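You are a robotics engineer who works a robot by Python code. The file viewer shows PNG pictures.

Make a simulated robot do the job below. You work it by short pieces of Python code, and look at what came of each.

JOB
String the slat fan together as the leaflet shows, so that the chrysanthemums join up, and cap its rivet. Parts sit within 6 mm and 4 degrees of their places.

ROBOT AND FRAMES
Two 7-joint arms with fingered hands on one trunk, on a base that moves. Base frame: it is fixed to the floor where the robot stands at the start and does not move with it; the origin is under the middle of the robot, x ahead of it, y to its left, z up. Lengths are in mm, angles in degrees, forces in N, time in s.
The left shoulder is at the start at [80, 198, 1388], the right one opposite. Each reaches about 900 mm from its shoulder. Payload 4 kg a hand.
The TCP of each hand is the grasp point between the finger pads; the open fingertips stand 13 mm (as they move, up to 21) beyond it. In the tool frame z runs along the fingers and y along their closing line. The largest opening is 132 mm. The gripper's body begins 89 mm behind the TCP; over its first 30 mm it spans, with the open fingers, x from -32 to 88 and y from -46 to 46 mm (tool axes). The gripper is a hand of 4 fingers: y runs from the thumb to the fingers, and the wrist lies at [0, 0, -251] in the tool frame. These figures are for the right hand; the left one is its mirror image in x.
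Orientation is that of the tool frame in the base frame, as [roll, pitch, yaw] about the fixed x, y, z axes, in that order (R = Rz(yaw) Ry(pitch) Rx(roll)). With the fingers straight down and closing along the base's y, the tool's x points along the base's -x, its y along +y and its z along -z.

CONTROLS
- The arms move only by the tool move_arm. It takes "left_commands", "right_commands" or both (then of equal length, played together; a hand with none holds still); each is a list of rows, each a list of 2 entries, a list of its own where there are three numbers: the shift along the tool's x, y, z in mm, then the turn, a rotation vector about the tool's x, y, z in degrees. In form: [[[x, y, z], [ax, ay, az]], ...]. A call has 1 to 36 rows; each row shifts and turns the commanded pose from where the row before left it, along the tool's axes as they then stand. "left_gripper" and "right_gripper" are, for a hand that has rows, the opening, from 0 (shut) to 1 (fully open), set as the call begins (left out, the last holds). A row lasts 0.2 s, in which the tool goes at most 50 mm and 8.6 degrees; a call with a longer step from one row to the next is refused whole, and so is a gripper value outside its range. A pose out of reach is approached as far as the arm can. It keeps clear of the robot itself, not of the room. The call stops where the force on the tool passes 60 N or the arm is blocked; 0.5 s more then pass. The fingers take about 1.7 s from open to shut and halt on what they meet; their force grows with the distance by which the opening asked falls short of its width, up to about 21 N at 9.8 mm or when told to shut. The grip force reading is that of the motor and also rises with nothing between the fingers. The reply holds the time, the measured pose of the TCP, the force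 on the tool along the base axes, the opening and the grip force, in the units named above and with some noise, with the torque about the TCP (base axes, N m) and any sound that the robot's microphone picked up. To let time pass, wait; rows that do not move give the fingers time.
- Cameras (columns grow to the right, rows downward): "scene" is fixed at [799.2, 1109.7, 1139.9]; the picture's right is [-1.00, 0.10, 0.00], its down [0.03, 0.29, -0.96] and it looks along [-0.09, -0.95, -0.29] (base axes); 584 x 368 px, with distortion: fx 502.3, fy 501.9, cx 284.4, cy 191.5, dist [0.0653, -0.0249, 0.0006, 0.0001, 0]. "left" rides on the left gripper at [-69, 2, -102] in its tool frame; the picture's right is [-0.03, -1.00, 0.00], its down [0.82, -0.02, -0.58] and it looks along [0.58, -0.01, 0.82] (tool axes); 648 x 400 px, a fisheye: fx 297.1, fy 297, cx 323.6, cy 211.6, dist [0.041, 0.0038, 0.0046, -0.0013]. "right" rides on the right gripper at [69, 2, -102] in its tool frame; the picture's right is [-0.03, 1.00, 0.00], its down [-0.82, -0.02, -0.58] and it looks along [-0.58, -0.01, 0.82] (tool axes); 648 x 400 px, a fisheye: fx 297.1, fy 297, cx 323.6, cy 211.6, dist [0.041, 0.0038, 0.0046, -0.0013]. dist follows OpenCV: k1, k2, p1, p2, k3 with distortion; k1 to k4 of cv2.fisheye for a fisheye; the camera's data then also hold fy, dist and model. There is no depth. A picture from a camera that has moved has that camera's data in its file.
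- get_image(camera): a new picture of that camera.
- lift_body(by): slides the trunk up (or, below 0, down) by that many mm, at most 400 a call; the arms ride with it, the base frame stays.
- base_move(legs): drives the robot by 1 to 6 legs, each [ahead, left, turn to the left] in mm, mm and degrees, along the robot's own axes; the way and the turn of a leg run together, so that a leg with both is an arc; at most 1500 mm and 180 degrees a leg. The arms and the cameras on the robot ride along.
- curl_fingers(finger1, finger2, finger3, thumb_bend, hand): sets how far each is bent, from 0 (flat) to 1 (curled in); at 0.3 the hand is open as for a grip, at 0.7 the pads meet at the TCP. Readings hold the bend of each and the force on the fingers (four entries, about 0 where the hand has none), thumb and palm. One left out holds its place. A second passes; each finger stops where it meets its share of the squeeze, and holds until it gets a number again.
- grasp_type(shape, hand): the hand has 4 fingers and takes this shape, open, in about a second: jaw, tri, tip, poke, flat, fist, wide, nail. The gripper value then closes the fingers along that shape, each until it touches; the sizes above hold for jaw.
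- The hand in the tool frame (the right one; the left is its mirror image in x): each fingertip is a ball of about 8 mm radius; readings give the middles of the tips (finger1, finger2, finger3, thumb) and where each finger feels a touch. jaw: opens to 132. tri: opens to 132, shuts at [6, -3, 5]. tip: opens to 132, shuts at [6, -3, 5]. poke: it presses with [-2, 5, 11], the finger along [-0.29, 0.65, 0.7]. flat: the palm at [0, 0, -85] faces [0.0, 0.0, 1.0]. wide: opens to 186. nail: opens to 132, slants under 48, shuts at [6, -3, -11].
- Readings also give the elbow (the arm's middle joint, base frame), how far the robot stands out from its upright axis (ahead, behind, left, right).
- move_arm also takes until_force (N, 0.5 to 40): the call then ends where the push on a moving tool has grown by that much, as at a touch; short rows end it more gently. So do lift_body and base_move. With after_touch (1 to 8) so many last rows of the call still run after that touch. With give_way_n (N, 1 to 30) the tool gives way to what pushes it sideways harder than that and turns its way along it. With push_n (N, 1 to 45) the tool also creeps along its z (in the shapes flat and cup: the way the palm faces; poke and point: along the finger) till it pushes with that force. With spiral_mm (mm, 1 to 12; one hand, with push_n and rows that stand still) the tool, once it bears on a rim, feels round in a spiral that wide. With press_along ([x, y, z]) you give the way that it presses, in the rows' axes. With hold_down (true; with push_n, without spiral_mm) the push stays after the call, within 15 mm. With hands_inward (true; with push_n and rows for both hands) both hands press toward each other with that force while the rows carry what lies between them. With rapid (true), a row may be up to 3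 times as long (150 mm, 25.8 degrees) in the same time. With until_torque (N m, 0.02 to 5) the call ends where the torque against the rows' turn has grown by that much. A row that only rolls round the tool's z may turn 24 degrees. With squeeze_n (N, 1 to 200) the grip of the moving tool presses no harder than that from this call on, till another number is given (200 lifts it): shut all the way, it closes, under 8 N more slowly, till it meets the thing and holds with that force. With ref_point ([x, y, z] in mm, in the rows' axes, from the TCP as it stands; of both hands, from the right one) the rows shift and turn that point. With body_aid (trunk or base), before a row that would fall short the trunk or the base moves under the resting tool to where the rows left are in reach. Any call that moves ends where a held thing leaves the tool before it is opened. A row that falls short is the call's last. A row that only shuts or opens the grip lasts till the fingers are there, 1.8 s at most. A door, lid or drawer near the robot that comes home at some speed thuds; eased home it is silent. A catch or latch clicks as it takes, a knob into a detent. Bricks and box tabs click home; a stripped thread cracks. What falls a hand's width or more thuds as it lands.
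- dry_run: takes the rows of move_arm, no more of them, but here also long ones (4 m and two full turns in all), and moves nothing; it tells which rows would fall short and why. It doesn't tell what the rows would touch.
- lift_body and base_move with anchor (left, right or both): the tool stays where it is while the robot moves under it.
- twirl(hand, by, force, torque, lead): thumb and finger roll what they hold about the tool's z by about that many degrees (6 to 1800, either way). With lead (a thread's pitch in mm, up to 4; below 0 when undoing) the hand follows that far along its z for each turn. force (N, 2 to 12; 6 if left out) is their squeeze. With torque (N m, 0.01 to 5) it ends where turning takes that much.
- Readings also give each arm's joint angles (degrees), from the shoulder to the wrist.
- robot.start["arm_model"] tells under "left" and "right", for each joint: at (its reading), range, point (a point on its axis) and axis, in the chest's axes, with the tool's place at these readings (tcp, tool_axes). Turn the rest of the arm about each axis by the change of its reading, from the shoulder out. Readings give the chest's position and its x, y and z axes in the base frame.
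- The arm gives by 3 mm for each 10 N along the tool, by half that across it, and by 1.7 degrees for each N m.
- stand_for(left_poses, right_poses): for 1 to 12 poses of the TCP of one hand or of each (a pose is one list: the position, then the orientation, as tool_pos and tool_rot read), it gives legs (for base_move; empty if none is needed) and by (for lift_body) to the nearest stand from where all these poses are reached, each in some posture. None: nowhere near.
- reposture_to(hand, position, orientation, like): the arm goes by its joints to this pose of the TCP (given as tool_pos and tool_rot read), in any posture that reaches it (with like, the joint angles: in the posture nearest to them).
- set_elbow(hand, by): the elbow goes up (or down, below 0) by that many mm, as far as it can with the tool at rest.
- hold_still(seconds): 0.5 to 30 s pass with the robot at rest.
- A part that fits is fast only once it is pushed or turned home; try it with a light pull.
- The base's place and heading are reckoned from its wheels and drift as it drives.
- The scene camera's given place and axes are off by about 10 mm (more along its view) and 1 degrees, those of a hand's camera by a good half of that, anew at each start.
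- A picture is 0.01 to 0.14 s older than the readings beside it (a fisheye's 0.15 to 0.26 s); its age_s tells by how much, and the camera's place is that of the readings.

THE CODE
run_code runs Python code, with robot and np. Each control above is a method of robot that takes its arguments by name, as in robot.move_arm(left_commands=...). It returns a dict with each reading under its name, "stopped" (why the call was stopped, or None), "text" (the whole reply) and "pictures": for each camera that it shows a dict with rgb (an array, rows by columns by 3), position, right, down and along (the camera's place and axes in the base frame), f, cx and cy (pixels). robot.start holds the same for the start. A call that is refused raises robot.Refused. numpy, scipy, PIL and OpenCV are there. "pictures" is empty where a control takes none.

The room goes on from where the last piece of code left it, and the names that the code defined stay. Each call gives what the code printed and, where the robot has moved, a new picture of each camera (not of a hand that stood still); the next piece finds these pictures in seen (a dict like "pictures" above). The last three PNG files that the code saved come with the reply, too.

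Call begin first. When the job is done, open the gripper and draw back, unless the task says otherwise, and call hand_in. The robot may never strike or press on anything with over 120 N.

Request:
begin()

```text
The code runs in /workdir/runs/start0.
time: 0.0
left_tool_pos: [353.5, 163.6, 970.9]
left_tool_rot: [180.0, 0.1, -180.0]
left_wrist_force: [-0.1, -0.1, 0.2]
left_torque: [0.02, 0.02, 0.01]
left_opening: 131.6
left_gripper_force: 0.1
left_shape: jaw
left_bend: [0.3, 0.3, 0.3, 0.3]
left_finger forces: [0.0, 0.1, 0.0, 0.0, 0.1, 0.0]
left_fingertips: [[-17.3, 73.5, 4.6], [18.2, 74.5, 4.2], [18.3, -74.3, 5.4], [-18.3, -73.3, 4.8]]
left_joint angles: [-7.2, -47.2, 71.7, 88.7, 118.8, 149.3, -144.0]
left_elbow: [59.5, 198.0, 1137.6]
right_tool_pos: [308.6, -380.0, 971.7]
right_tool_rot: [180.0, -0.1, 179.9]
right_wrist_force: [-0.3, 0.2, -0.7]
right_torque: [-0.01, 0.02, 0.0]
right_opening: 131.8
right_gripper_force: 0.0
right_shape: jaw
right_bend: [0.3, 0.3, 0.3, 0.3]
right_finger forces: [0.0, 0.0, 0.1, 0.1, 0.0, 0.0]
right_fingertips: [[17.6, 73.9, 5.8], [-17.8, 73.6, 5.4], [-18.2, -74.2, 5.0], [17.5, -74.0, 4.2]]
right_joint angles: [38.8, -41.1, 68.3, 87.5, 115.7, 153.0, -13.1]
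right_elbow: [77.3, -197.7, 1128.0]
trunk travel left (down, up): [-797.0, 43.0]
robot x, y, heading: [0.5, 0.2, -0.1]
stands out: [447.0, 275.0, 275.0, 463.0]
chest position: [1.1, -0.0, 1387.4]
chest axes: [[1.0, 0.0, -0.0008], [0.0, 1.0, 0.0003], [0.0008, -0.0003, 1.0]]
at 0 s; pictures: scene, right, left
```

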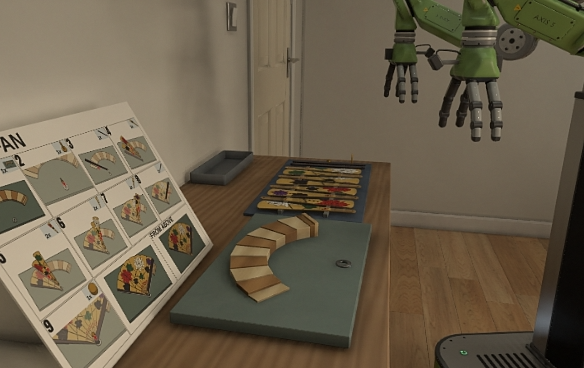

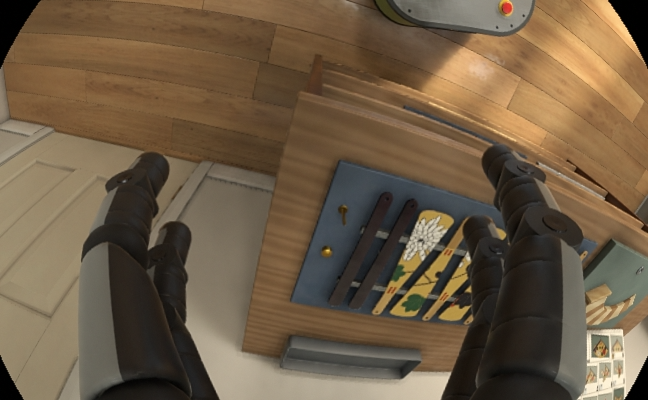

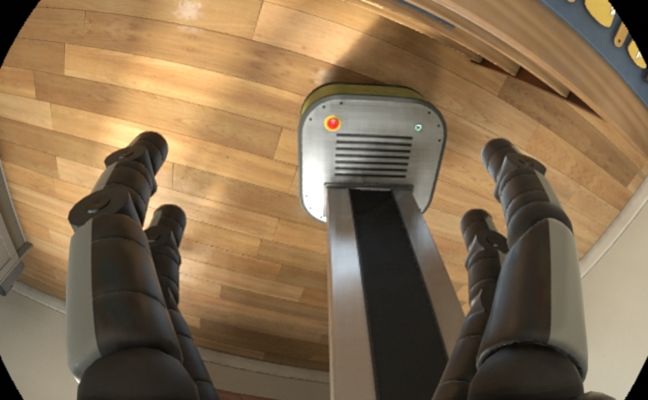

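```python
import numpy as np, cv2, json
from PIL import Image
print(robot.start.keys())
print(robot.start['arm_model'])
for k,p in robot.start['pictures'].items():
    print(k,{a:(b if a!='rgb' else b.shape) for a,b in p.items()})
def sv(img,name,s=1,box=None):
    if box is not None:
        x0,y0,x1,y1=box; img=img[y0:y1,x0:x1]
    im=cv2.resize(img,None,fx=s,fy=s,interpolation=cv2.INTER_CUBIC)
    Image.fromarray(im).save(name)
P=robot.start['pictures']
sv(P['scene']['rgb'],'a.png',4,(0,90,300,368))
sv(P['scene']['rgb'],'b.png',5,(160,140,400,360))
sv(P['right']['rgb'],'c.png',4,(270,140,648,400))
```

```text
dict_keys(['stopped', 'text', 'time', 'left_tool_pos', 'left_tool_rot', 'left_wrist_force', 'left_torque', 'left_opening', 'left_gripper_force', 'left_shape', 'left_bend', 'left_finger forces', 'left_fingertips', 'left_joint angles', 'left_elbow', 'right_tool_pos', 'right_tool_rot', 'right_wrist_force', 'right_torque', 'right_opening', 'right_gripper_force', 'right_shape', 'right_bend', 'right_finger forces', 'right_fingertips', 'right_joint angles', 'right_elbow', 'trunk travel left (down, up)', 'robot x, y, heading', 'stands out', 'chest position', 'chest axes', 'pictures', 'arm_model'])
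{'left': {'at': [-7.23, -47.18, 71.68, 88.73, 118.78, 149.27, -143.98], 'range': [[-107.0, 107.0], [-66.0, 124.0], [-26.0, 95.0], [2.0, 147.0], [-164.0, 164.0], [-164.0, 164.0], [-172.0, 172.0]], 'point': [[78.8, 198.0, 100.2], [78.9, 198.0, 0.1], [-43.2, 213.4, -114.1], [58.5, 200.5, -251.9], [161.6, 187.4, -246.4], [350.7, 163.4, -164.4], [350.8, 163.4, -234.4]], 'axis': [[-0.0008, 0.0003, 1.0], [-0.1259, -0.992, 0.0002], [-0.1259, -0.992, 0.0002], [-0.1259, -0.992, 0.0002], [-0.9113, 0.1155, -0.3951], [-0.7008, 0.5093, 0.4995], [-0.0008, 0.0002, 1.0]], 'slides': [False, False, False, False, False, False, False], 'tcp': [350.9, 163.4, -415.8], 'tool_axes': [[-1.0, 0.0, -0.0008], [0.0, 1.0, -0.0002], [0.0008, -0.0002, -1.0]]}, 'right': {'at': [38.77, -41.07, 68.27, 87.5, 115.68, 152.96, -13.1], 'range': [[-107.0, 107.0], [-66.0, 124.0], [-26.0, 95.0], [2.0, 147.0], [-164.0, 164.0], [-164.0, 164.0], [-172.0, 172.0]], 'point': [[78.8, -197.1, 100.3], [78.9, -197.1, 0.3], [-7.0, -128.0, -126.4], [77.9, -196.2, -259.3], [158.8, -261.2, -251.1], [305.7, -379.2, -164.3], [305.8, -379.2, -234.3]], 'axis': [[0.0008, -0.0003, -1.0], [-0.6262, -0.7796, -0.0002], [-0.6262, -0.7796, -0.0002], [-0.6262, -0.7796, -0.0002], [0.708, -0.5688, 0.4185], [0.8438, -0.1964, -0.4994], [0.0009, -0.0004, -1.0]], 'slides': [False, False, False, False, False, False, False], 'tcp': [305.9, -379.3, -415.6], 'tool_axes': [[-1.0, -0.0001, -0.0009], [-0.0001, 1.0, -0.0004], [0.0009, -0.0004, -1.0]]}}
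scene {'position': array([ 799.2, 1109.7, 1139.9]), 'right': array([-0.9954,  0.0957,  0.    ]), 'down': array([ 0.0279,  0.29  , -0.9566]), 'along': array([-0.0916, -0.9522, -0.2914]), 'f': 502.3, 'cx': 284.4, 'cy': 191.5, 'fy': 501.9, 'dist': array([ 0.0653, -0.0249,  0.0006,  0.0001,  0.    ]), 'model': 'radial', 'age_s': 0.083, 'rgb': (368, 584, 3)}
right {'position': array([ 237.2, -378.2, 1074.6]), 'right': array([2.680e-02, 9.997e-01, 9.000e-04]), 'down': array([ 0.8158, -0.0224,  0.5779]), 'along': array([ 0.5778, -0.0148, -0.8161]), 'f': 297.1, 'cx': 323.6, 'cy': 211.6, 'fy': 297.0, 'dist': array([ 0.041 ,  0.0038,  0.0046, -0.0013]), 'model': 'fisheye', 'age_s': 0.163, 'rgb': (400, 648, 3)}
left {'position': array([ 420.2,  163. , 1073.9]), 'right': array([ 0.0254, -0.9997, -0.0017]), 'down': array([-0.8163, -0.0217,  0.5772]), 'along': array([-0.5771, -0.0132, -0.8166]), 'f': 297.1, 'cx': 323.6, 'cy': 211.6, 'fy': 297.0, 'dist': array([ 0.041 ,  0.0038,  0.0046, -0.0013]), 'model': 'fisheye', 'age_s': 0.197, 'rgb': (400, 648, 3)}
at 0 s; pictures: a.png, b.png, c.png
```

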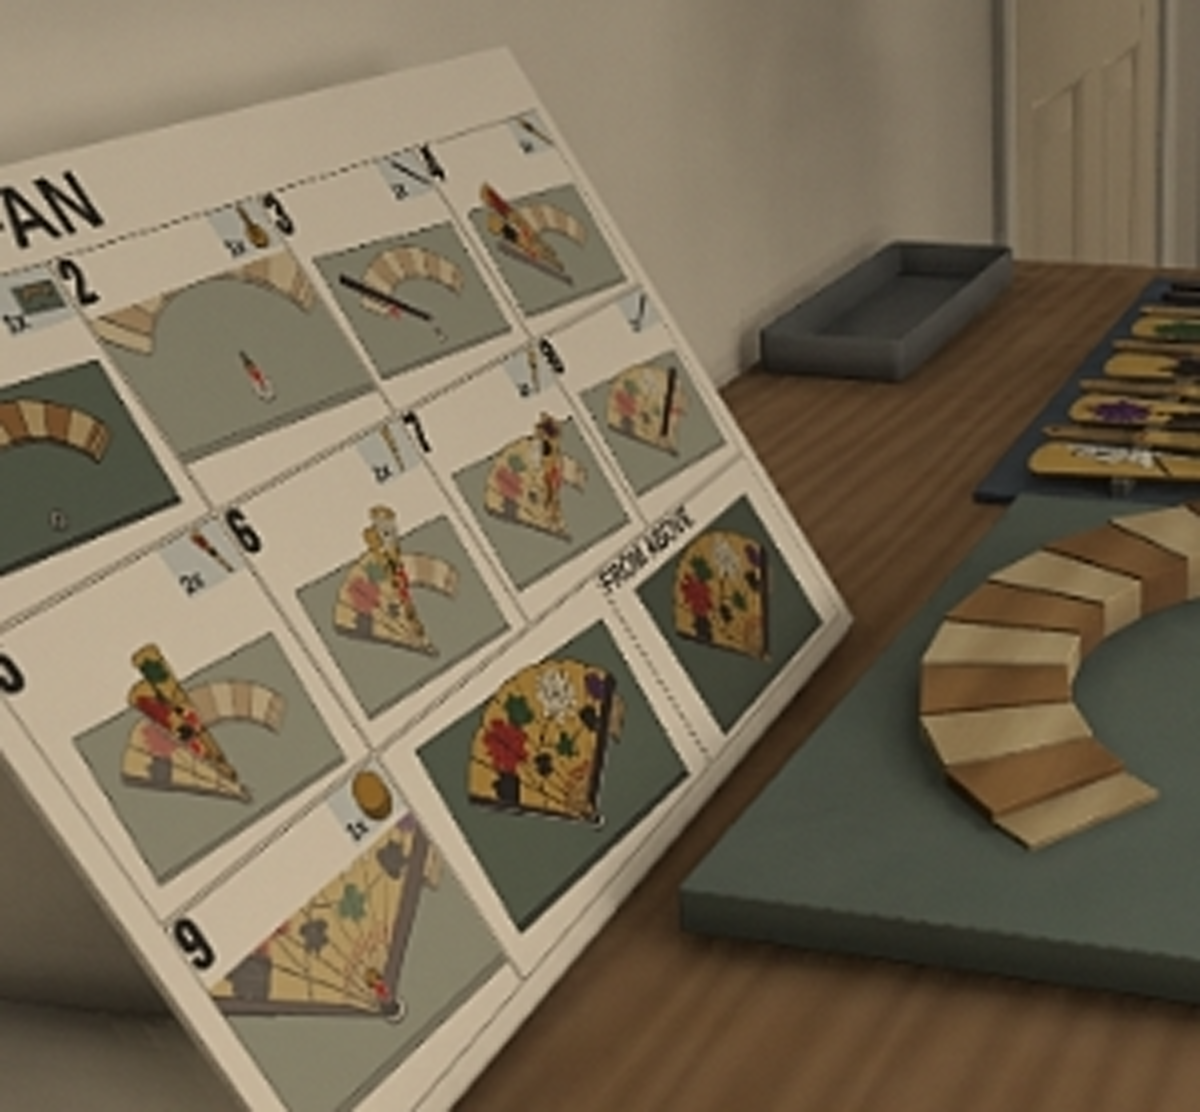

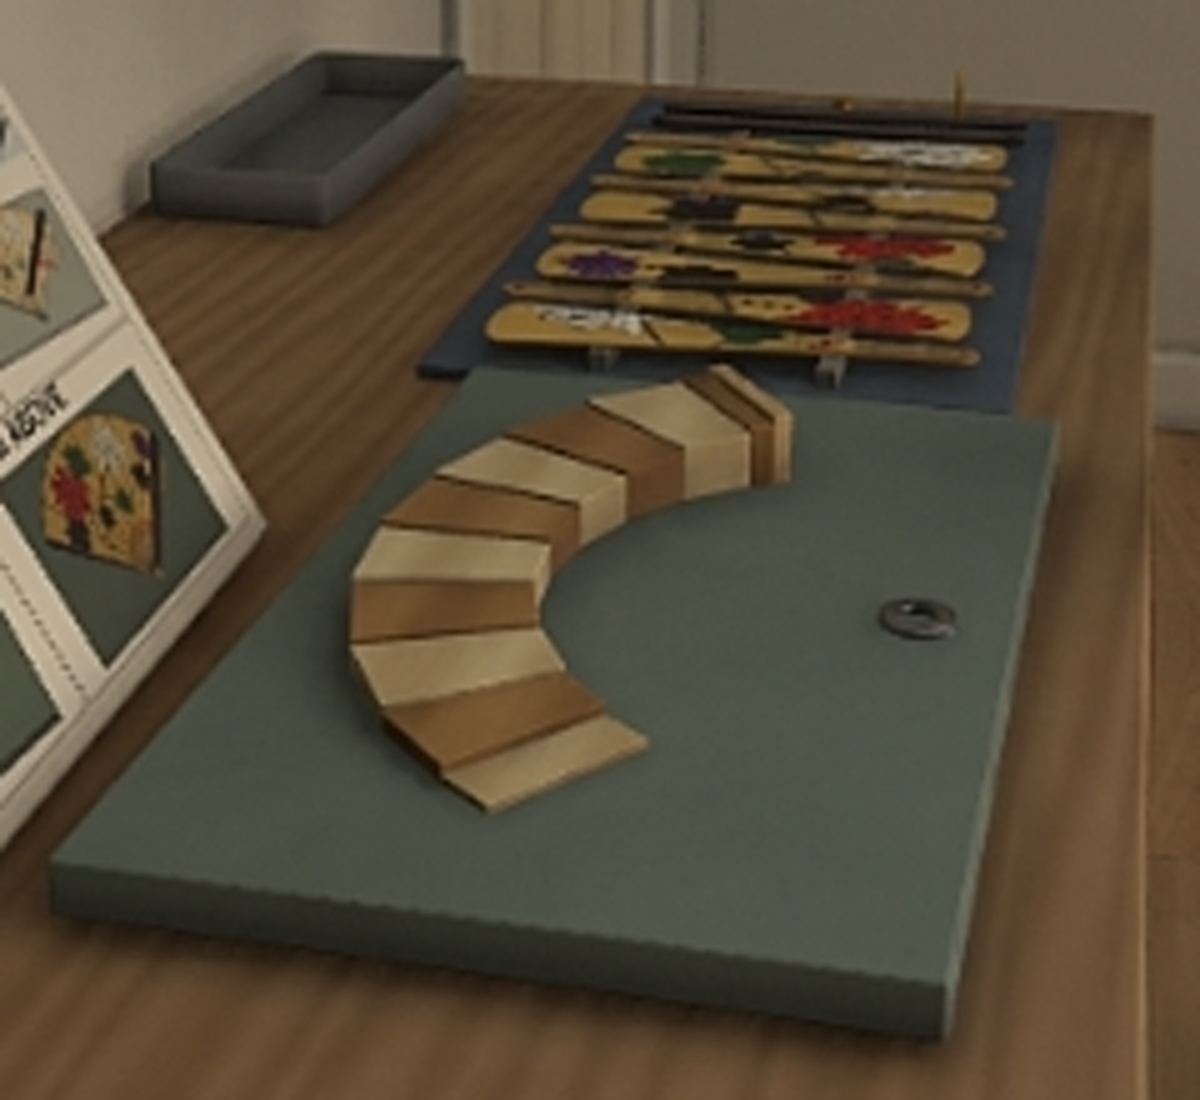

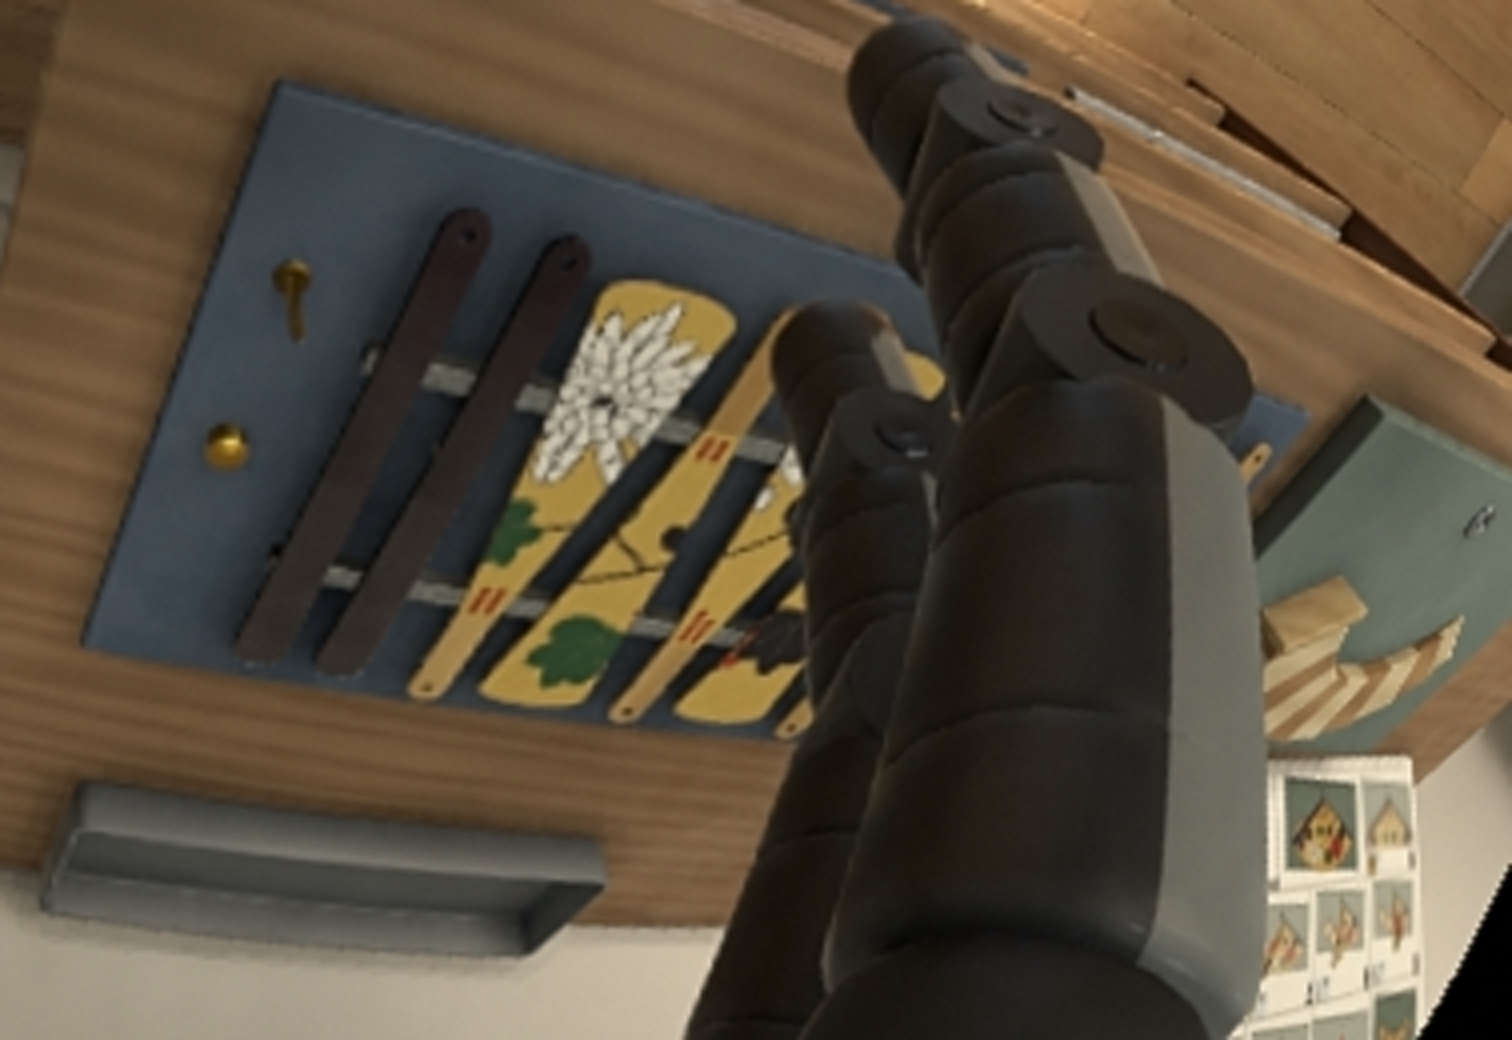

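```python
from scipy.spatial.transform import Rotation as Rot
import time
def Kof(p): return np.array([[p['f'],0,p['cx']],[0,p['fy'],p['cy']],[0,0,1.]])
def Rc(p):
    M=np.array([p['right'],p['down'],p['along']],float)
    U,_,Vt=np.linalg.svd(M); return U@Vt
def rays(p,uv):
    uv=np.array(uv,float).reshape(-1,2)
    if p['model']=='fisheye':
        x=(uv[:,0]-p['cx'])/p['f']; y=(uv[:,1]-p['cy'])/p['fy']; td=np.hypot(x,y); k=p['dist']; t=td.copy()
        for _ in range(12):
            f=t*(1+k[0]*t**2+k[1]*t**4+k[2]*t**6+k[3]*t**8)-td
            df=1+3*k[0]*t**2+5*k[1]*t**4+7*k[2]*t**6+9*k[3]*t**8
            t=t-f/df
        s=np.sin(t)/np.maximum(td,1e-12)
        d=np.c_[x*s,y*s,np.cos(t)]
    else:
        n=cv2.undistortPoints(uv.reshape(-1,1,2),Kof(p),np.array(p['dist'],float)).reshape(-1,2)
        d=np.c_[n,np.ones(len(n))]; d/=np.linalg.norm(d,axis=1)[:,None]
    return d@Rc(p)
def proj(p,X):
    X=np.array(X,float).reshape(-1,3); c=(X-p['position'])@Rc(p).T
    k=p['dist']
    if p['model']=='fisheye':
        r=np.hypot(c[:,0],c[:,1]); t=np.arctan2(r,c[:,2])
        td=t*(1+k[0]*t**2+k[1]*t**4+k[2]*t**6+k[3]*t**8); s=td/np.maximum(r,1e-12)
        return np.c_[p['cx']+p['f']*c[:,0]*s,p['cy']+p['fy']*c[:,1]*s]
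    x=c[:,0]/c[:,2]; y=c[:,1]/c[:,2]; r2=x*x+y*y; g=1+k[0]*r2+k[1]*r2**2+k[4]*r2**3
    xd=x*g+2*k[2]*x*y+k[3]*(r2+2*x*x); yd=y*g+k[2]*(r2+2*y*y)+2*k[3]*x*y
    return np.c_[p['cx']+p['f']*xd,p['cy']+p['fy']*yd]
def onz(p,uv,z):
    d=rays(p,uv); t=(z-p['position'][2])/d[:,2]; return p['position']+d*t[:,None]
def tri(obs):
    A=np.zeros((3,3)); b=np.zeros(3)
    for p,uv in obs:
        d=rays(p,uv)[0]; M=np.eye(3)-np.outer(d,d); A+=M; b+=M@p['position']
    X=np.linalg.solve(A,b)
    return X,[np.round(proj(p,X)[0]-uv,1).tolist() for p,uv in obs]
np.set_printoptions(precision=2,suppress=True,linewidth=160)
S=P['scene'];Rr=P['right']
print('rivet',tri([(S,(351.6,162)),(Rr,(342.7,209.3))]))
print('cap',tri([(S,(329,161)),(Rr,(326.5,251.5))]))
print('socket',tri([(S,(343.5,263.5)),(Rr,(640,270.5))]))
print('mat corner',tri([(S,(371,164)),(Rr,(340,160.5))]))
print('mat corner',tri([(S,(288.5,159.5)),(Rr,(291,301))]))
print('table corner',tri([(S,(390.5,163)),(Rr,(300,92))]))
```

```text
rivet (array([ 448.86, -360.96,  776.45]), [[0.8, 0.5], [-0.7, 2.3]])
cap (array([ 516.45, -381.82,  777.  ]), [[0.3, 0.3], [-0.3, 0.9]])
socket (array([630.92, 357.81, 783.22]), [[-1.5, -0.7], [0.5, -1.0]])
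mat corner (array([ 386.77, -364.2 ,  768.16]), [[0.9, 0.4], [-0.9, 2.6]])
mat corner (array([ 635.85, -443.34,  769.75]), [[0.3, 0.4], [-0.2, 0.8]])
table corner (array([ 310.23, -406.4 ,  759.23]), [[1.5, 0.4], [-1.4, 4.4]])
at 0 s; pictures: none, as the robot has not moved
```

```python
print('table edge',onz(S,[(390.5,163),(390,250),(389,365)],762))
print('jig',onz(S,[(170,312),(349.5,336.5),(371.5,224),(254,213.5)],783))
print('mat',onz(S,[(371,164),(288.5,159.5),(244,213.5),(362,222)],768))
print('leaflet bottom',onz(S,[(213,246),(113,368)],765))
print('tray',onz(S,[(191,183),(225,184.5)],765))
```

```text
table edge [[ 316.81 -401.47  762.  ]
 [ 520.48  265.93  762.  ]
 [ 623.75  600.68  762.  ]]
jig [[895.55 488.   783.  ]
 [665.66 569.4  783.  ]
 [534.44 183.05 783.  ]
 [766.93  97.42 783.  ]]
mat [[ 387.92 -370.77  768.  ]
 [ 635.4  -455.96  768.  ]
 [ 787.66   52.72  768.  ]
 [ 540.14  130.54  768.  ]]
leaflet bottom [[849.16 222.89 765.  ]
 [951.47 577.73 765.  ]]
tray [[ 925.41 -218.43  765.  ]
 [ 833.78 -194.97  765.  ]]
at 0 s; pictures: none, as the robot has not moved
```

```python
r=robot.base_move(legs=[[0,0,-17.5],[40,330,0]])
print(r['text'])
```

```text
time: 3.5
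left_tool_pos: [521.5, 349.6, 971.4]
left_tool_rot: [179.7, -0.1, 162.3]
left_wrist_force: [-0.5, -0.3, -0.2]
left_torque: [0.02, -0.02, 0.03]
left_opening: 131.6
left_gripper_force: 0.0
left_shape: jaw
left_bend: [0.3, 0.3, 0.3, 0.3]
left_finger forces: [0.0, 0.0, 0.1, 0.0, 0.0, 0.1]
left_fingertips: [[-17.3, 73.5, 4.6], [18.2, 74.5, 4.2], [18.3, -74.3, 5.4], [-18.3, -73.3, 4.8]]
left_joint angles: [-7.2, -47.2, 71.7, 88.7, 118.7, 149.3, -144.0]
left_elbow: [253.4, 477.3, 1135.1]
right_tool_pos: [313.4, -154.4, 970.3]
right_tool_rot: [179.9, -0.1, 162.2]
right_wrist_force: [0.6, -1.5, -0.3]
right_torque: [0.02, -0.01, 0.0]
right_opening: 131.8
right_gripper_force: 0.0
right_shape: jaw
right_bend: [0.3, 0.3, 0.3, 0.3]
right_finger forces: [0.0, 0.0, 0.0, 0.0, 0.1, 0.0]
right_fingertips: [[17.6, 73.9, 5.8], [-17.8, 73.6, 5.4], [-18.2, -74.2, 5.0], [17.5, -74.0, 4.2]]
right_joint angles: [38.8, -41.0, 68.3, 87.4, 115.6, 153.0, -13.1]
right_elbow: [151.1, 90.5, 1127.0]
trunk travel left (down, up): [-797.0, 43.0]
robot x, y, heading: [133.7, 299.9, -17.6]
stands out: [447.0, 275.0, 275.0, 465.0]
chest position: [135.6, 298.5, 1387.7]
chest axes: [[0.9526, -0.3042, -0.0004], [0.3042, 0.9526, 0.0026], [-0.0004, -0.0026, 1.0]]
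at 3 s; pictures: scene, right, left
```

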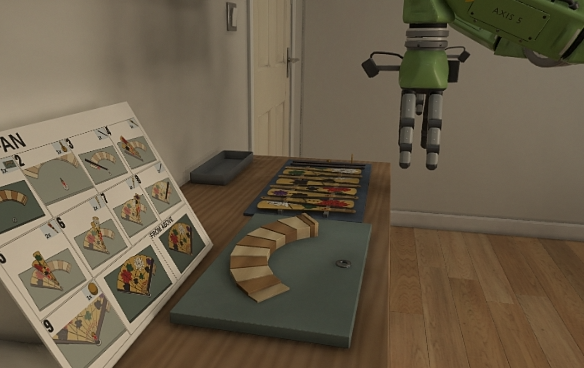

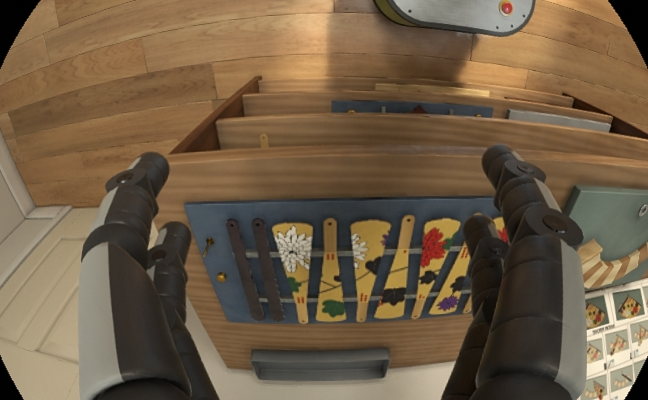

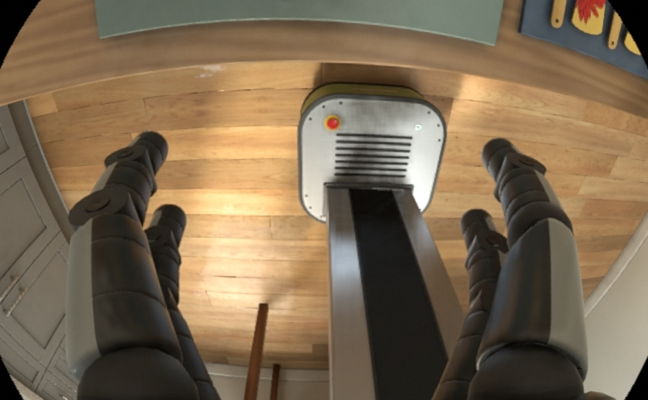

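```python
sv(seen['right']['rgb'],'a.png',4,(170,60,648,200))
sv(seen['right']['rgb'],'b.png',4,(170,180,540,340))
sv(seen['left']['rgb'],'c.png',3,(100,200,500,400))
```

```text
at 3 s; pictures: a.png, b.png, c.png
```

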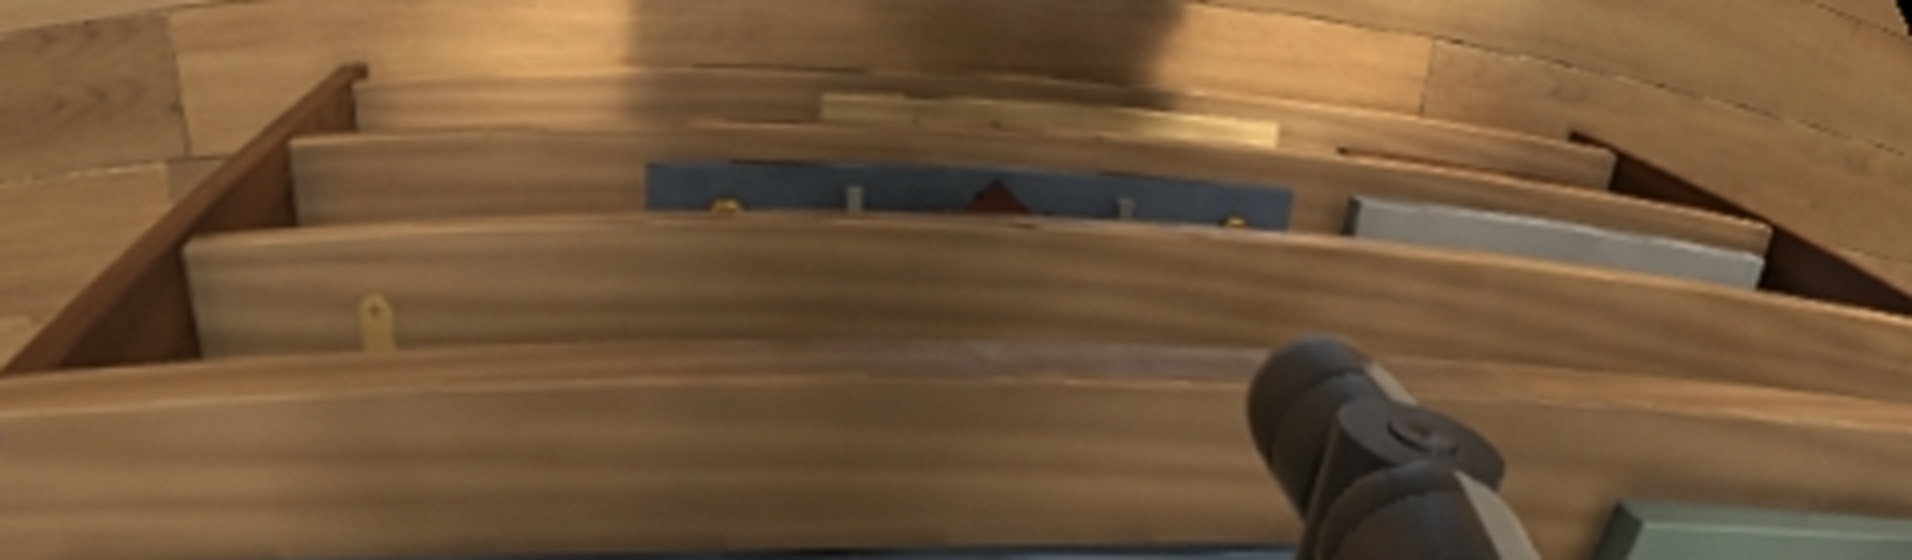

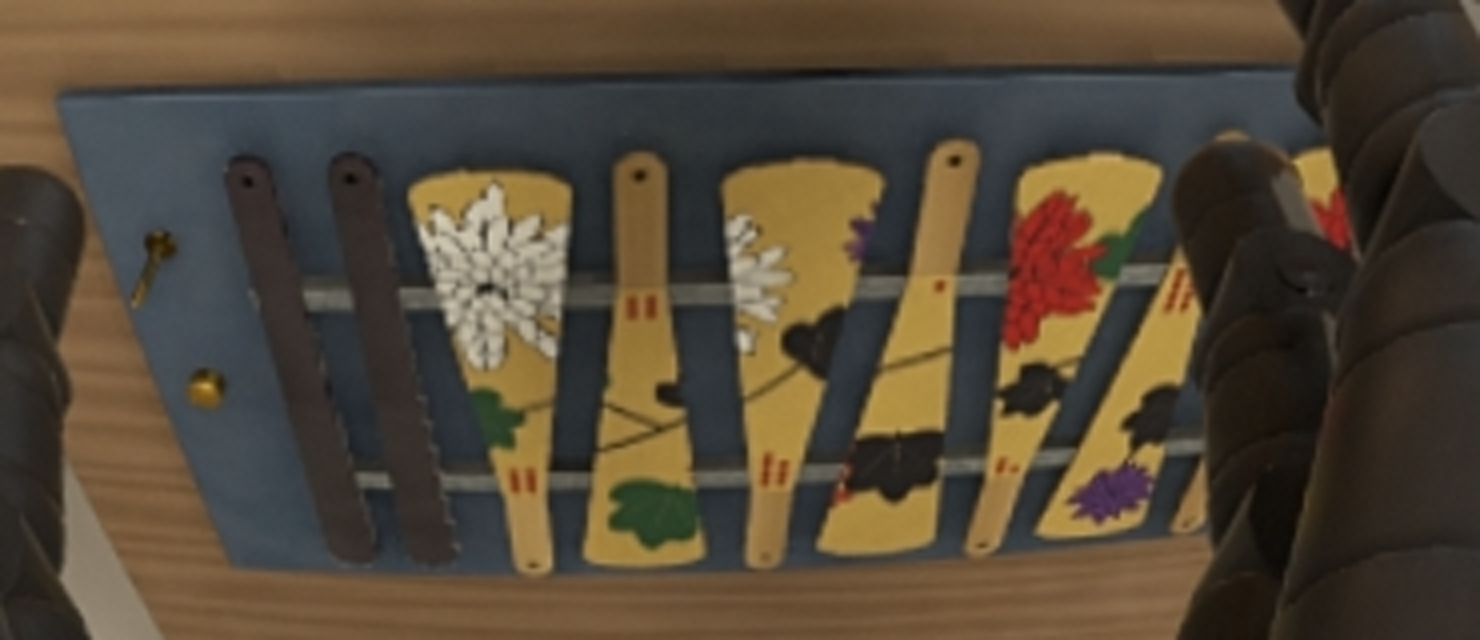

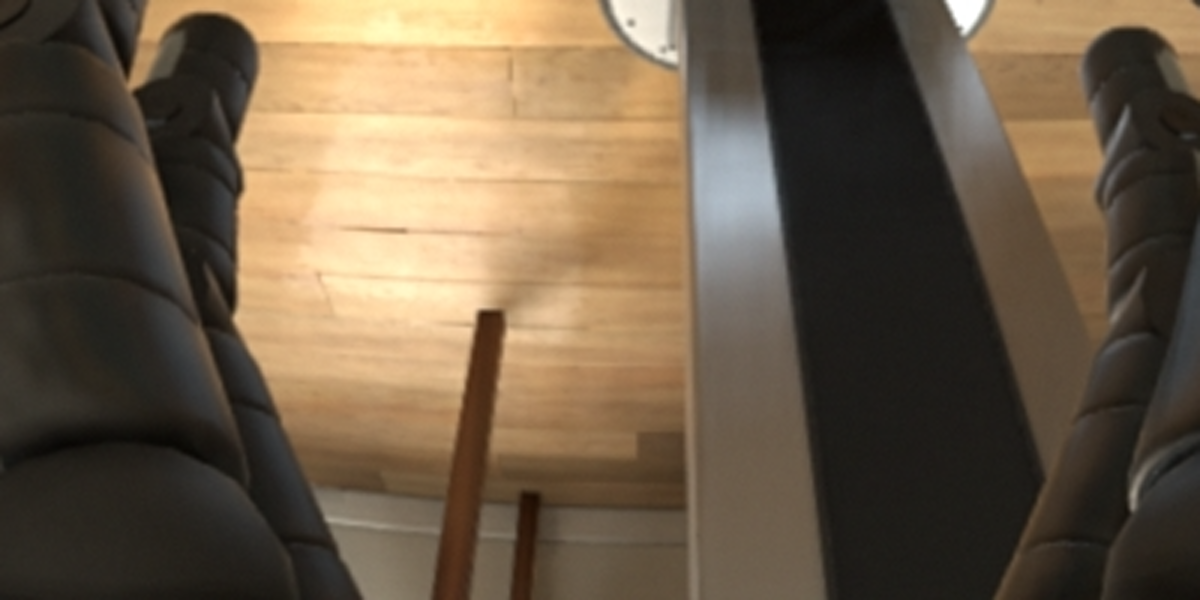

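```python
TH=np.radians(-17.6)
RW=Rot.from_euler('z',TH).as_matrix()   # work->base
def W2B(p): return np.array(p,float)@RW.T
def B2W(p): return np.array(p,float)@RW
last={'r':r}
def upd(r): last['r']=r; return r
def pose(h,r=None):
    r=r or last['r']
    return B2W(r[h+'_tool_pos']), RW.T@Rot.from_euler('xyz',r[h+'_tool_rot'],degrees=True).as_matrix()
def Rd(psi,tilt=0,roll=0):
    # tool z down, tool x at angle psi in W; tilt about tool y (z swings toward +x), roll about tool x
    c,s=np.cos(np.radians(psi)),np.sin(np.radians(psi))
    R=np.array([[c,s,0],[s,-c,0],[0,0,-1.]])
    return R@Rot.from_euler('y',tilt,degrees=True).as_matrix()@Rot.from_euler('x',roll,degrees=True).as_matrix()
def mkrows(p0,R0,p1,R1,step=40,astep=7.5,n=None):
    rv=Rot.from_matrix(R0.T@R1).as_rotvec()
    if n is None: n=int(max(1,np.ceil(np.linalg.norm(p1-p0)/step),np.ceil(np.degrees(np.linalg.norm(rv))/astep)))
    rows=[];R=R0.copy();dR=Rot.from_rotvec(rv/n).as_matrix()
    for i in range(n):
        rows.append([(R.T@((p1-p0)/n)).tolist(),np.degrees(rv/n).tolist()]); R=R@dR
    return rows
Z=[[0,0,0],[0,0,0]]
def brief(h,r=None):
    r=r or last['r']; p,R=pose(h,r)
    psi=np.degrees(np.arctan2(R[1,0],R[0,0]))
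    print(h,'t=%.1f'%r['time'],'p',p,'psi %.1f'%psi,'z',np.round(R[:,2]*57.3,1),'F',B2W(r[h+'_wrist_force']),'open',r[h+'_opening'],'gf',r[h+'_gripper_force'],'stop',r['stopped'])
def go(h,p=None,R=None,step=40,astep=7.5,grip=None,quiet=False,pad=0,**kw):
    p0,R0=pose(h)
    p=p0 if p is None else np.array(p,float); R=R0 if R is None else R
    rows=mkrows(p0,R0,p,R,step,astep)+[Z]*pad
    while rows:
        a={h+'_commands':rows[:36]}; rows=rows[36:]
        if grip is not None: a[h+'_gripper']=grip
        r=upd(robot.move_arm(**a,**kw))
        if r['stopped']: break
    if not quiet: brief(h)
    return r
def dry(h,p,R):
    p0,R0=pose(h); rows=mkrows(p0,R0,np.array(p,float),R,80,15)
    return robot.dry_run(**{h+'_commands':rows})['text']
def camW(p):
    q=dict(p); q['position']=B2W(p['position'])
    for k in('right','down','along'): q[k]=B2W(p[k])
    return q
SW=camW(S)
d=rays(SW,[(128,102)])[0]; print('leaflet top',SW['position']+d*(469-SW['position'][1])/d[1])
print(onz(SW,[(213,246),(113,368)],765), onz(SW,[(343.5,263.5)],785))
print(B2W([133.7,299.9,0]))
brief('left');brief('right')
print(dry('left',[560,620,1000],Rd(90)))
print(dry('left',[560,620,1000],Rd(10,20)))
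print(dry('right',[600,560,1000],Rd(180,-20)))
```

```text
leaflet top [ 889.36  469.   1029.89]
[[742.02 469.21 765.  ]
 [732.25 838.39 765.  ]] [[490.17 537.67 785.  ]]
[ 36.76 326.29   0.  ]
left t=3.5 p [391.38 490.92 971.4 ] psi 179.9 z [ -0.1   0.3 -57.3] F [-0.39 -0.44 -0.2 ] open 131.6 gf 0.0 stop None
right t=3.5 p [345.42 -52.41 970.3 ] psi 179.8 z [ -0.1   0.1 -57.3] F [ 1.03 -1.25 -0.3 ] open 131.8 gf 0.0 stop None
left hand would fall short: row 3, 4, 5, 6 (row 3: joint 3, 7 at its end (1 is at the shoulder); short by 30.0 mm and 12.0 degrees; another posture of the arm reaches the last pose; with body_aid the robot looks for a place from which the rows are in reach)
left fingertips at the last pose, as now bent (base frame): [[786.0, 384.0, 995.0], [797.0, 418.0, 994.0], [655.0, 463.0, 994.0], [645.0, 429.0, 995.0]]
left hand would fall short: row 4, 5, 6, 7, 8, 9, 10, 11, 12 (row 4: joint 3, 7 at its end (1 is at the shoulder); short by 19.0 mm and 15.0 degrees; another posture of the arm reaches the last pose; with body_aid the robot looks for a place from which the rows are in reach)
left fingertips at the last pose, as now bent (base frame): [[696.0, 352.0, 989.0], [729.0, 348.0, 1001.0], [749.0, 494.0, 1001.0], [715.0, 499.0, 988.0]]
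right hand would fall short: row 8, 9 (row 8: the arm would meet the other arm; short by 19.0 mm and 1.0 degrees; the last pose is in reach with the trunk moved by -100.0 mm; with body_aid the robot looks for a place from which the rows are in reach)
right fingertips at the last pose, as now bent (base frame): [[748.0, 430.0, 989.0], [780.0, 420.0, 1001.0], [736.0, 279.0, 1002.0], [703.0, 289.0, 989.0]]
at 3 s; pictures: scene
```

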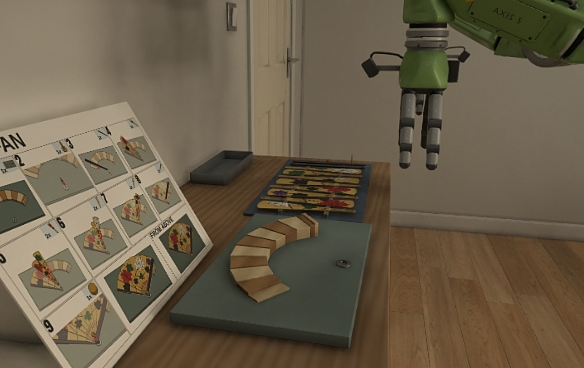

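```python
from scipy.optimize import least_squares
AM=robot.start['arm_model']
def fk(h,q,full=False):
    m=AM[h]; R=np.eye(3); t=np.zeros(3); pts=[]
    for i in range(7):
        a=np.array(m['axis'][i],float); a/=np.linalg.norm(a); p=np.array(m['point'][i],float)
        pts.append(R@p+t)
        Ri=Rot.from_rotvec(a*np.radians(q[i]-m['at'][i])).as_matrix()
        t=R@(p-Ri@p)+t; R=R@Ri
    out=(R@np.array(m['tcp'])+t, R@np.array(m['tool_axes']).T)
    return out+(np.array(pts),) if full else out
def ik(h,p,R,chest,q0):
    rg=np.array(AM[h]['range']); pc=np.array(p,float)-chest
    def f(q):
        a,b=fk(h,q); return np.r_[a-pc,Rot.from_matrix(R.T@b).as_rotvec()*300,(q-q0)*0.01]
    s=least_squares(f,np.clip(q0,rg[:,0]+3.1,rg[:,1]-3.1),bounds=(rg[:,0]+3,rg[:,1]-3))
    return s.x,np.linalg.norm(s.fun[:6])
q0=np.array(AM['right']['at'])
for ch in ([37,326,1387],[37,326,1250],[100,326,1250],[100,326,1200],[100,400,1200]):
    print(ch)
    for p in ([535,-214,780],[680,-100,790],[680,260,790],[490,537,800],[560,640,800],[560,640,900],[560,430,850]):
        q,e=ik('right',p,Rd(180),np.array(ch,float),q0); print('  ',p,np.round(q),round(e,1))
```

```text
[37, 326, 1387]
   [535, -214, 780] [ 39.  56. -12.  19. 159.  75.  30.] 0.9
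   [680, -100, 790] [ 22.  59. -12.  19. 160.  72.  48.] 43.5
   [680, 260, 790] [-13.  59. -12.  19. 159.  74.  82.] 22.6
   [490, 537, 800] [-48.  58. -11.  19. 158.  78. 116.] 0.6
   [560, 640, 800] [-49.  62. -12.  19. 161.  70. 120.] 88.9
   [560, 640, 900] [-49.  70. -12.  19. 156.  83. 115.] 55.5
   [560, 430, 850] [-34.  31.  15.  40. 147. 105.  91.] 0.0
[37, 326, 1250]
   [535, -214, 780] [ 39.  28.  26.  44. 139. 120.  10.] 0.0
   [680, -100, 790] [ 22.  62.  -3.  24. 149. 100.  37.] 0.0
   [680, 260, 790] [-13.  42.  14.  37. 143. 114.  66.] 0.0
   [490, 537, 800] [-47.  33.  20.  46. 137. 123.  95.] 0.0
   [560, 640, 800] [-49.  73. -12.  19. 154.  88. 113.] 46.2
   [560, 640, 900] [-49.  81. -12.  19. 148. 102. 107.] 28.8
   [560, 430, 850] [-34.  28.  28.  54. 126. 140.  70.] 0.0
[100, 326, 1250]
   [535, -214, 780] [ 44.  13.  36.  53. 135. 127.   1.] 0.0
   [680, -100, 790] [ 25.  31.  24.  43. 139. 120.  24.] 0.0
   [680, 260, 790] [-15.  21.  28.  52. 134. 128.  59.] 0.0
   [490, 537, 800] [-53.  21.  27.  57. 131. 132.  94.] 0.0
   [560, 640, 800] [-53.  72. -12.  19. 153.  92. 116.] 16.4
   [560, 640, 900] [-53.  74.  -6.  23. 144. 112. 107.] 0.1
   [560, 430, 850] [-38.  15.  34.  66. 115. 154.  63.] 0.0
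[100, 326, 1200]
   [535, -214, 780] [ 44.  12.  43.  54. 127. 139.  -7.] 0.0
   [680, -100, 790] [ 25.  30.  29.  46. 132. 132.  17.] 0.0
   [680, 260, 790] [-15.  21.  32.  56. 125. 141.  50.] 0.0
   [490, 537, 800] [-53.  22.  29.  61. 120. 147.  83.] 0.0
   [560, 640, 800] [-53.  77. -12.  19. 149. 100. 113.] 6.1
   [560, 640, 900] [-53.  72.   1.  27. 136. 125. 100.] 0.0
   [560, 430, 850] [-38.  11.  53.  54. 109. 161.  57.] 0.0
[100, 400, 1200]
   [535, -214, 780] [ 50.  29.  30.  44. 133. 129.  -6.] 0.0
   [680, -100, 790] [ 31.  42.  19.  37. 137. 123.  16.] 0.0
   [680, 260, 790] [ -7.  17.  36.  58. 123. 143.  40.] 0.0
   [490, 537, 800] [-47.   8.  38.  71. 109. 161.  66.] 0.0
   [560, 640, 800] [-49.  42.  18.  43. 134. 129.  93.] 0.0
   [560, 640, 900] [-49.  46.  21.  49. 113. 156.  72.] 0.0
   [560, 430, 850] [-31.  -4.  68.  53. 109. 161.  49.] 0.0
at 3 s; pictures: none, as the robot has not moved
```

```python
r=upd(robot.base_move(legs=[[55,70,0]])); print(r['stopped'],r['robot x, y, heading'])
go('left',[480,600,990],Rd(250)); 
r=upd(robot.lift_body(by=-130,anchor='both')); print(r['stopped'],r['chest position'])
go('left',[520,640,990],Rd(330)); 
go('left',[560,660,980],Rd(0,15)); 
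print(last['r']['text'])
```

```text
None [208.7, 352.9, -17.7]
left t=8.3 p [477.64 596.02 991.9 ] psi -109.9 z [  0.    0.1 -57.3] F [0.65 0.94 0.4 ] open 131.6 gf 0.0 stop None
None [210.7, 351.3, 1395.7]
left t=11.8 p [522.53 640.37 990.1 ] psi -30.0 z [ -0.    0.1 -57.3] F [0.73 0.02 0.4 ] open 131.6 gf 0.1 stop None
left t=13.3 p [557.97 658.96 980.2 ] psi 0.2 z [ 15.   -0.  -55.3] F [0.16 0.16 0.8 ] open 131.6 gf 0.1 stop None
time: 13.3
left_tool_pos: [731.1, 459.4, 980.2]
left_tool_rot: [179.9, -15.2, -17.4]
left_wrist_force: [0.2, 0.1, 0.8]
left_torque: [0.01, 0.0, 0.0]
left_opening: 131.6
left_gripper_force: 0.1
left_shape: jaw
left_bend: [0.3, 0.3, 0.3, 0.3]
left_finger forces: [0.0, 0.0, 0.0, 0.0, 0.0, 0.0]
left_fingertips: [[-17.3, 73.5, 4.6], [18.2, 74.5, 4.2], [18.3, -74.3, 5.4], [-18.3, -73.3, 4.8]]
left_joint angles: [11.3, -20.8, 44.4, 95.4, 135.4, 131.1, 32.5]
left_elbow: [382.7, 511.0, 1108.8]
right_tool_pos: [385.7, -102.4, 970.0]
right_tool_rot: [-179.9, -0.1, 162.3]
right_wrist_force: [-0.1, -0.1, -0.6]
right_torque: [-0.03, -0.05, 0.02]
right_opening: 131.8
right_gripper_force: 0.0
right_shape: jaw
right_bend: [0.3, 0.3, 0.3, 0.3]
right_finger forces: [0.0, 0.0, 0.0, 0.1, 0.0, 0.1]
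right_fingertips: [[17.6, 73.9, 5.8], [-17.8, 73.6, 5.4], [-18.2, -74.2, 5.0], [17.5, -74.0, 4.2]]
right_joint angles: [38.8, -34.2, 55.8, 94.2, 112.8, 156.2, -15.9]
right_elbow: [224.0, 139.5, 1121.2]
left joints allow a turn about the tool's z of: [210.0, -150.0]
trunk travel left (down, up): [-805.0, 35.0]
robot x, y, heading: [208.3, 352.6, -17.7]
stands out: [496.0, 275.0, 344.0, 463.0]
chest position: [210.0, 352.0, 1403.8]
chest axes: [[0.9526, -0.3041, -0.0011], [0.3041, 0.9526, 0.0001], [0.001, -0.0004, 1.0]]
at 13 s; pictures: scene, right, left
```

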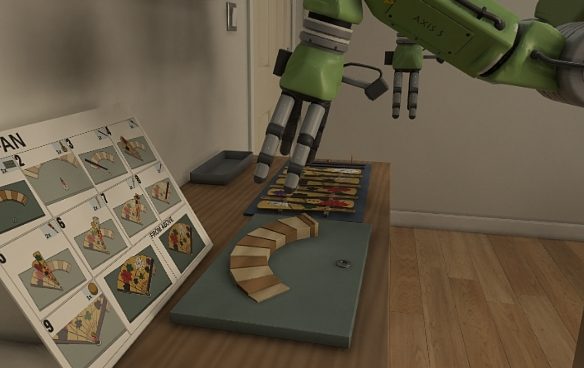

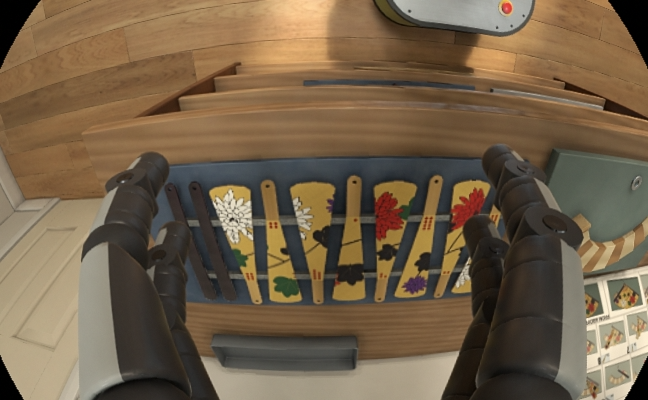

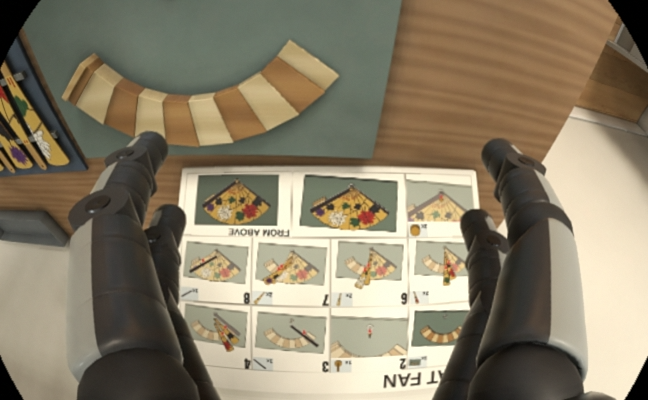

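```python
def pic(c):
    r=robot.get_image(camera=c)
    return camW(r['pictures'][c])
def ortho(p,O,ex,ey,w,h,s,interp=cv2.INTER_CUBIC):
    # picture of plane: O top-left, ex right, ey down, size w,h in mm, s px/mm
    xs,ys=np.meshgrid((np.arange(int(w*s))+.0)/s,(np.arange(int(h*s))+.0)/s)
    X=np.array(O,float)+xs[...,None]*np.array(ex,float)+ys[...,None]*np.array(ey,float)
    uv=proj(p,X.reshape(-1,3)).reshape(xs.shape+(2,)).astype(np.float32)
    return cv2.remap(p['rgb'],uv[...,0],uv[...,1],interp)
up=np.array([149,0,265.]);up/=np.linalg.norm(up)
def leaf(p,v0=860,v1=450,t1=320,t0=0,s=4): return ortho(p,np.array([738,v0,765.])+up*t1,[0,-1,0],-up,v0-v1,t1-t0,s)
go('left',[690,660,960],Rd(0,18))
L1=pic('left'); Image.fromarray(leaf(L1,880,440,320,0,3.5)).save('a.png')
print(last['r']['chest position'])
```

```text
left t=14.7 p [690.5  660.19 961.3 ] psi 0.0 z [ 17.5   0.2 -54.6] F [ 1.01 -0.2  -1.3 ] open 131.6 gf 0.1 stop None
[210.9, 351.0, 1399.0]
at 15 s; pictures: scene, left, a.png
```

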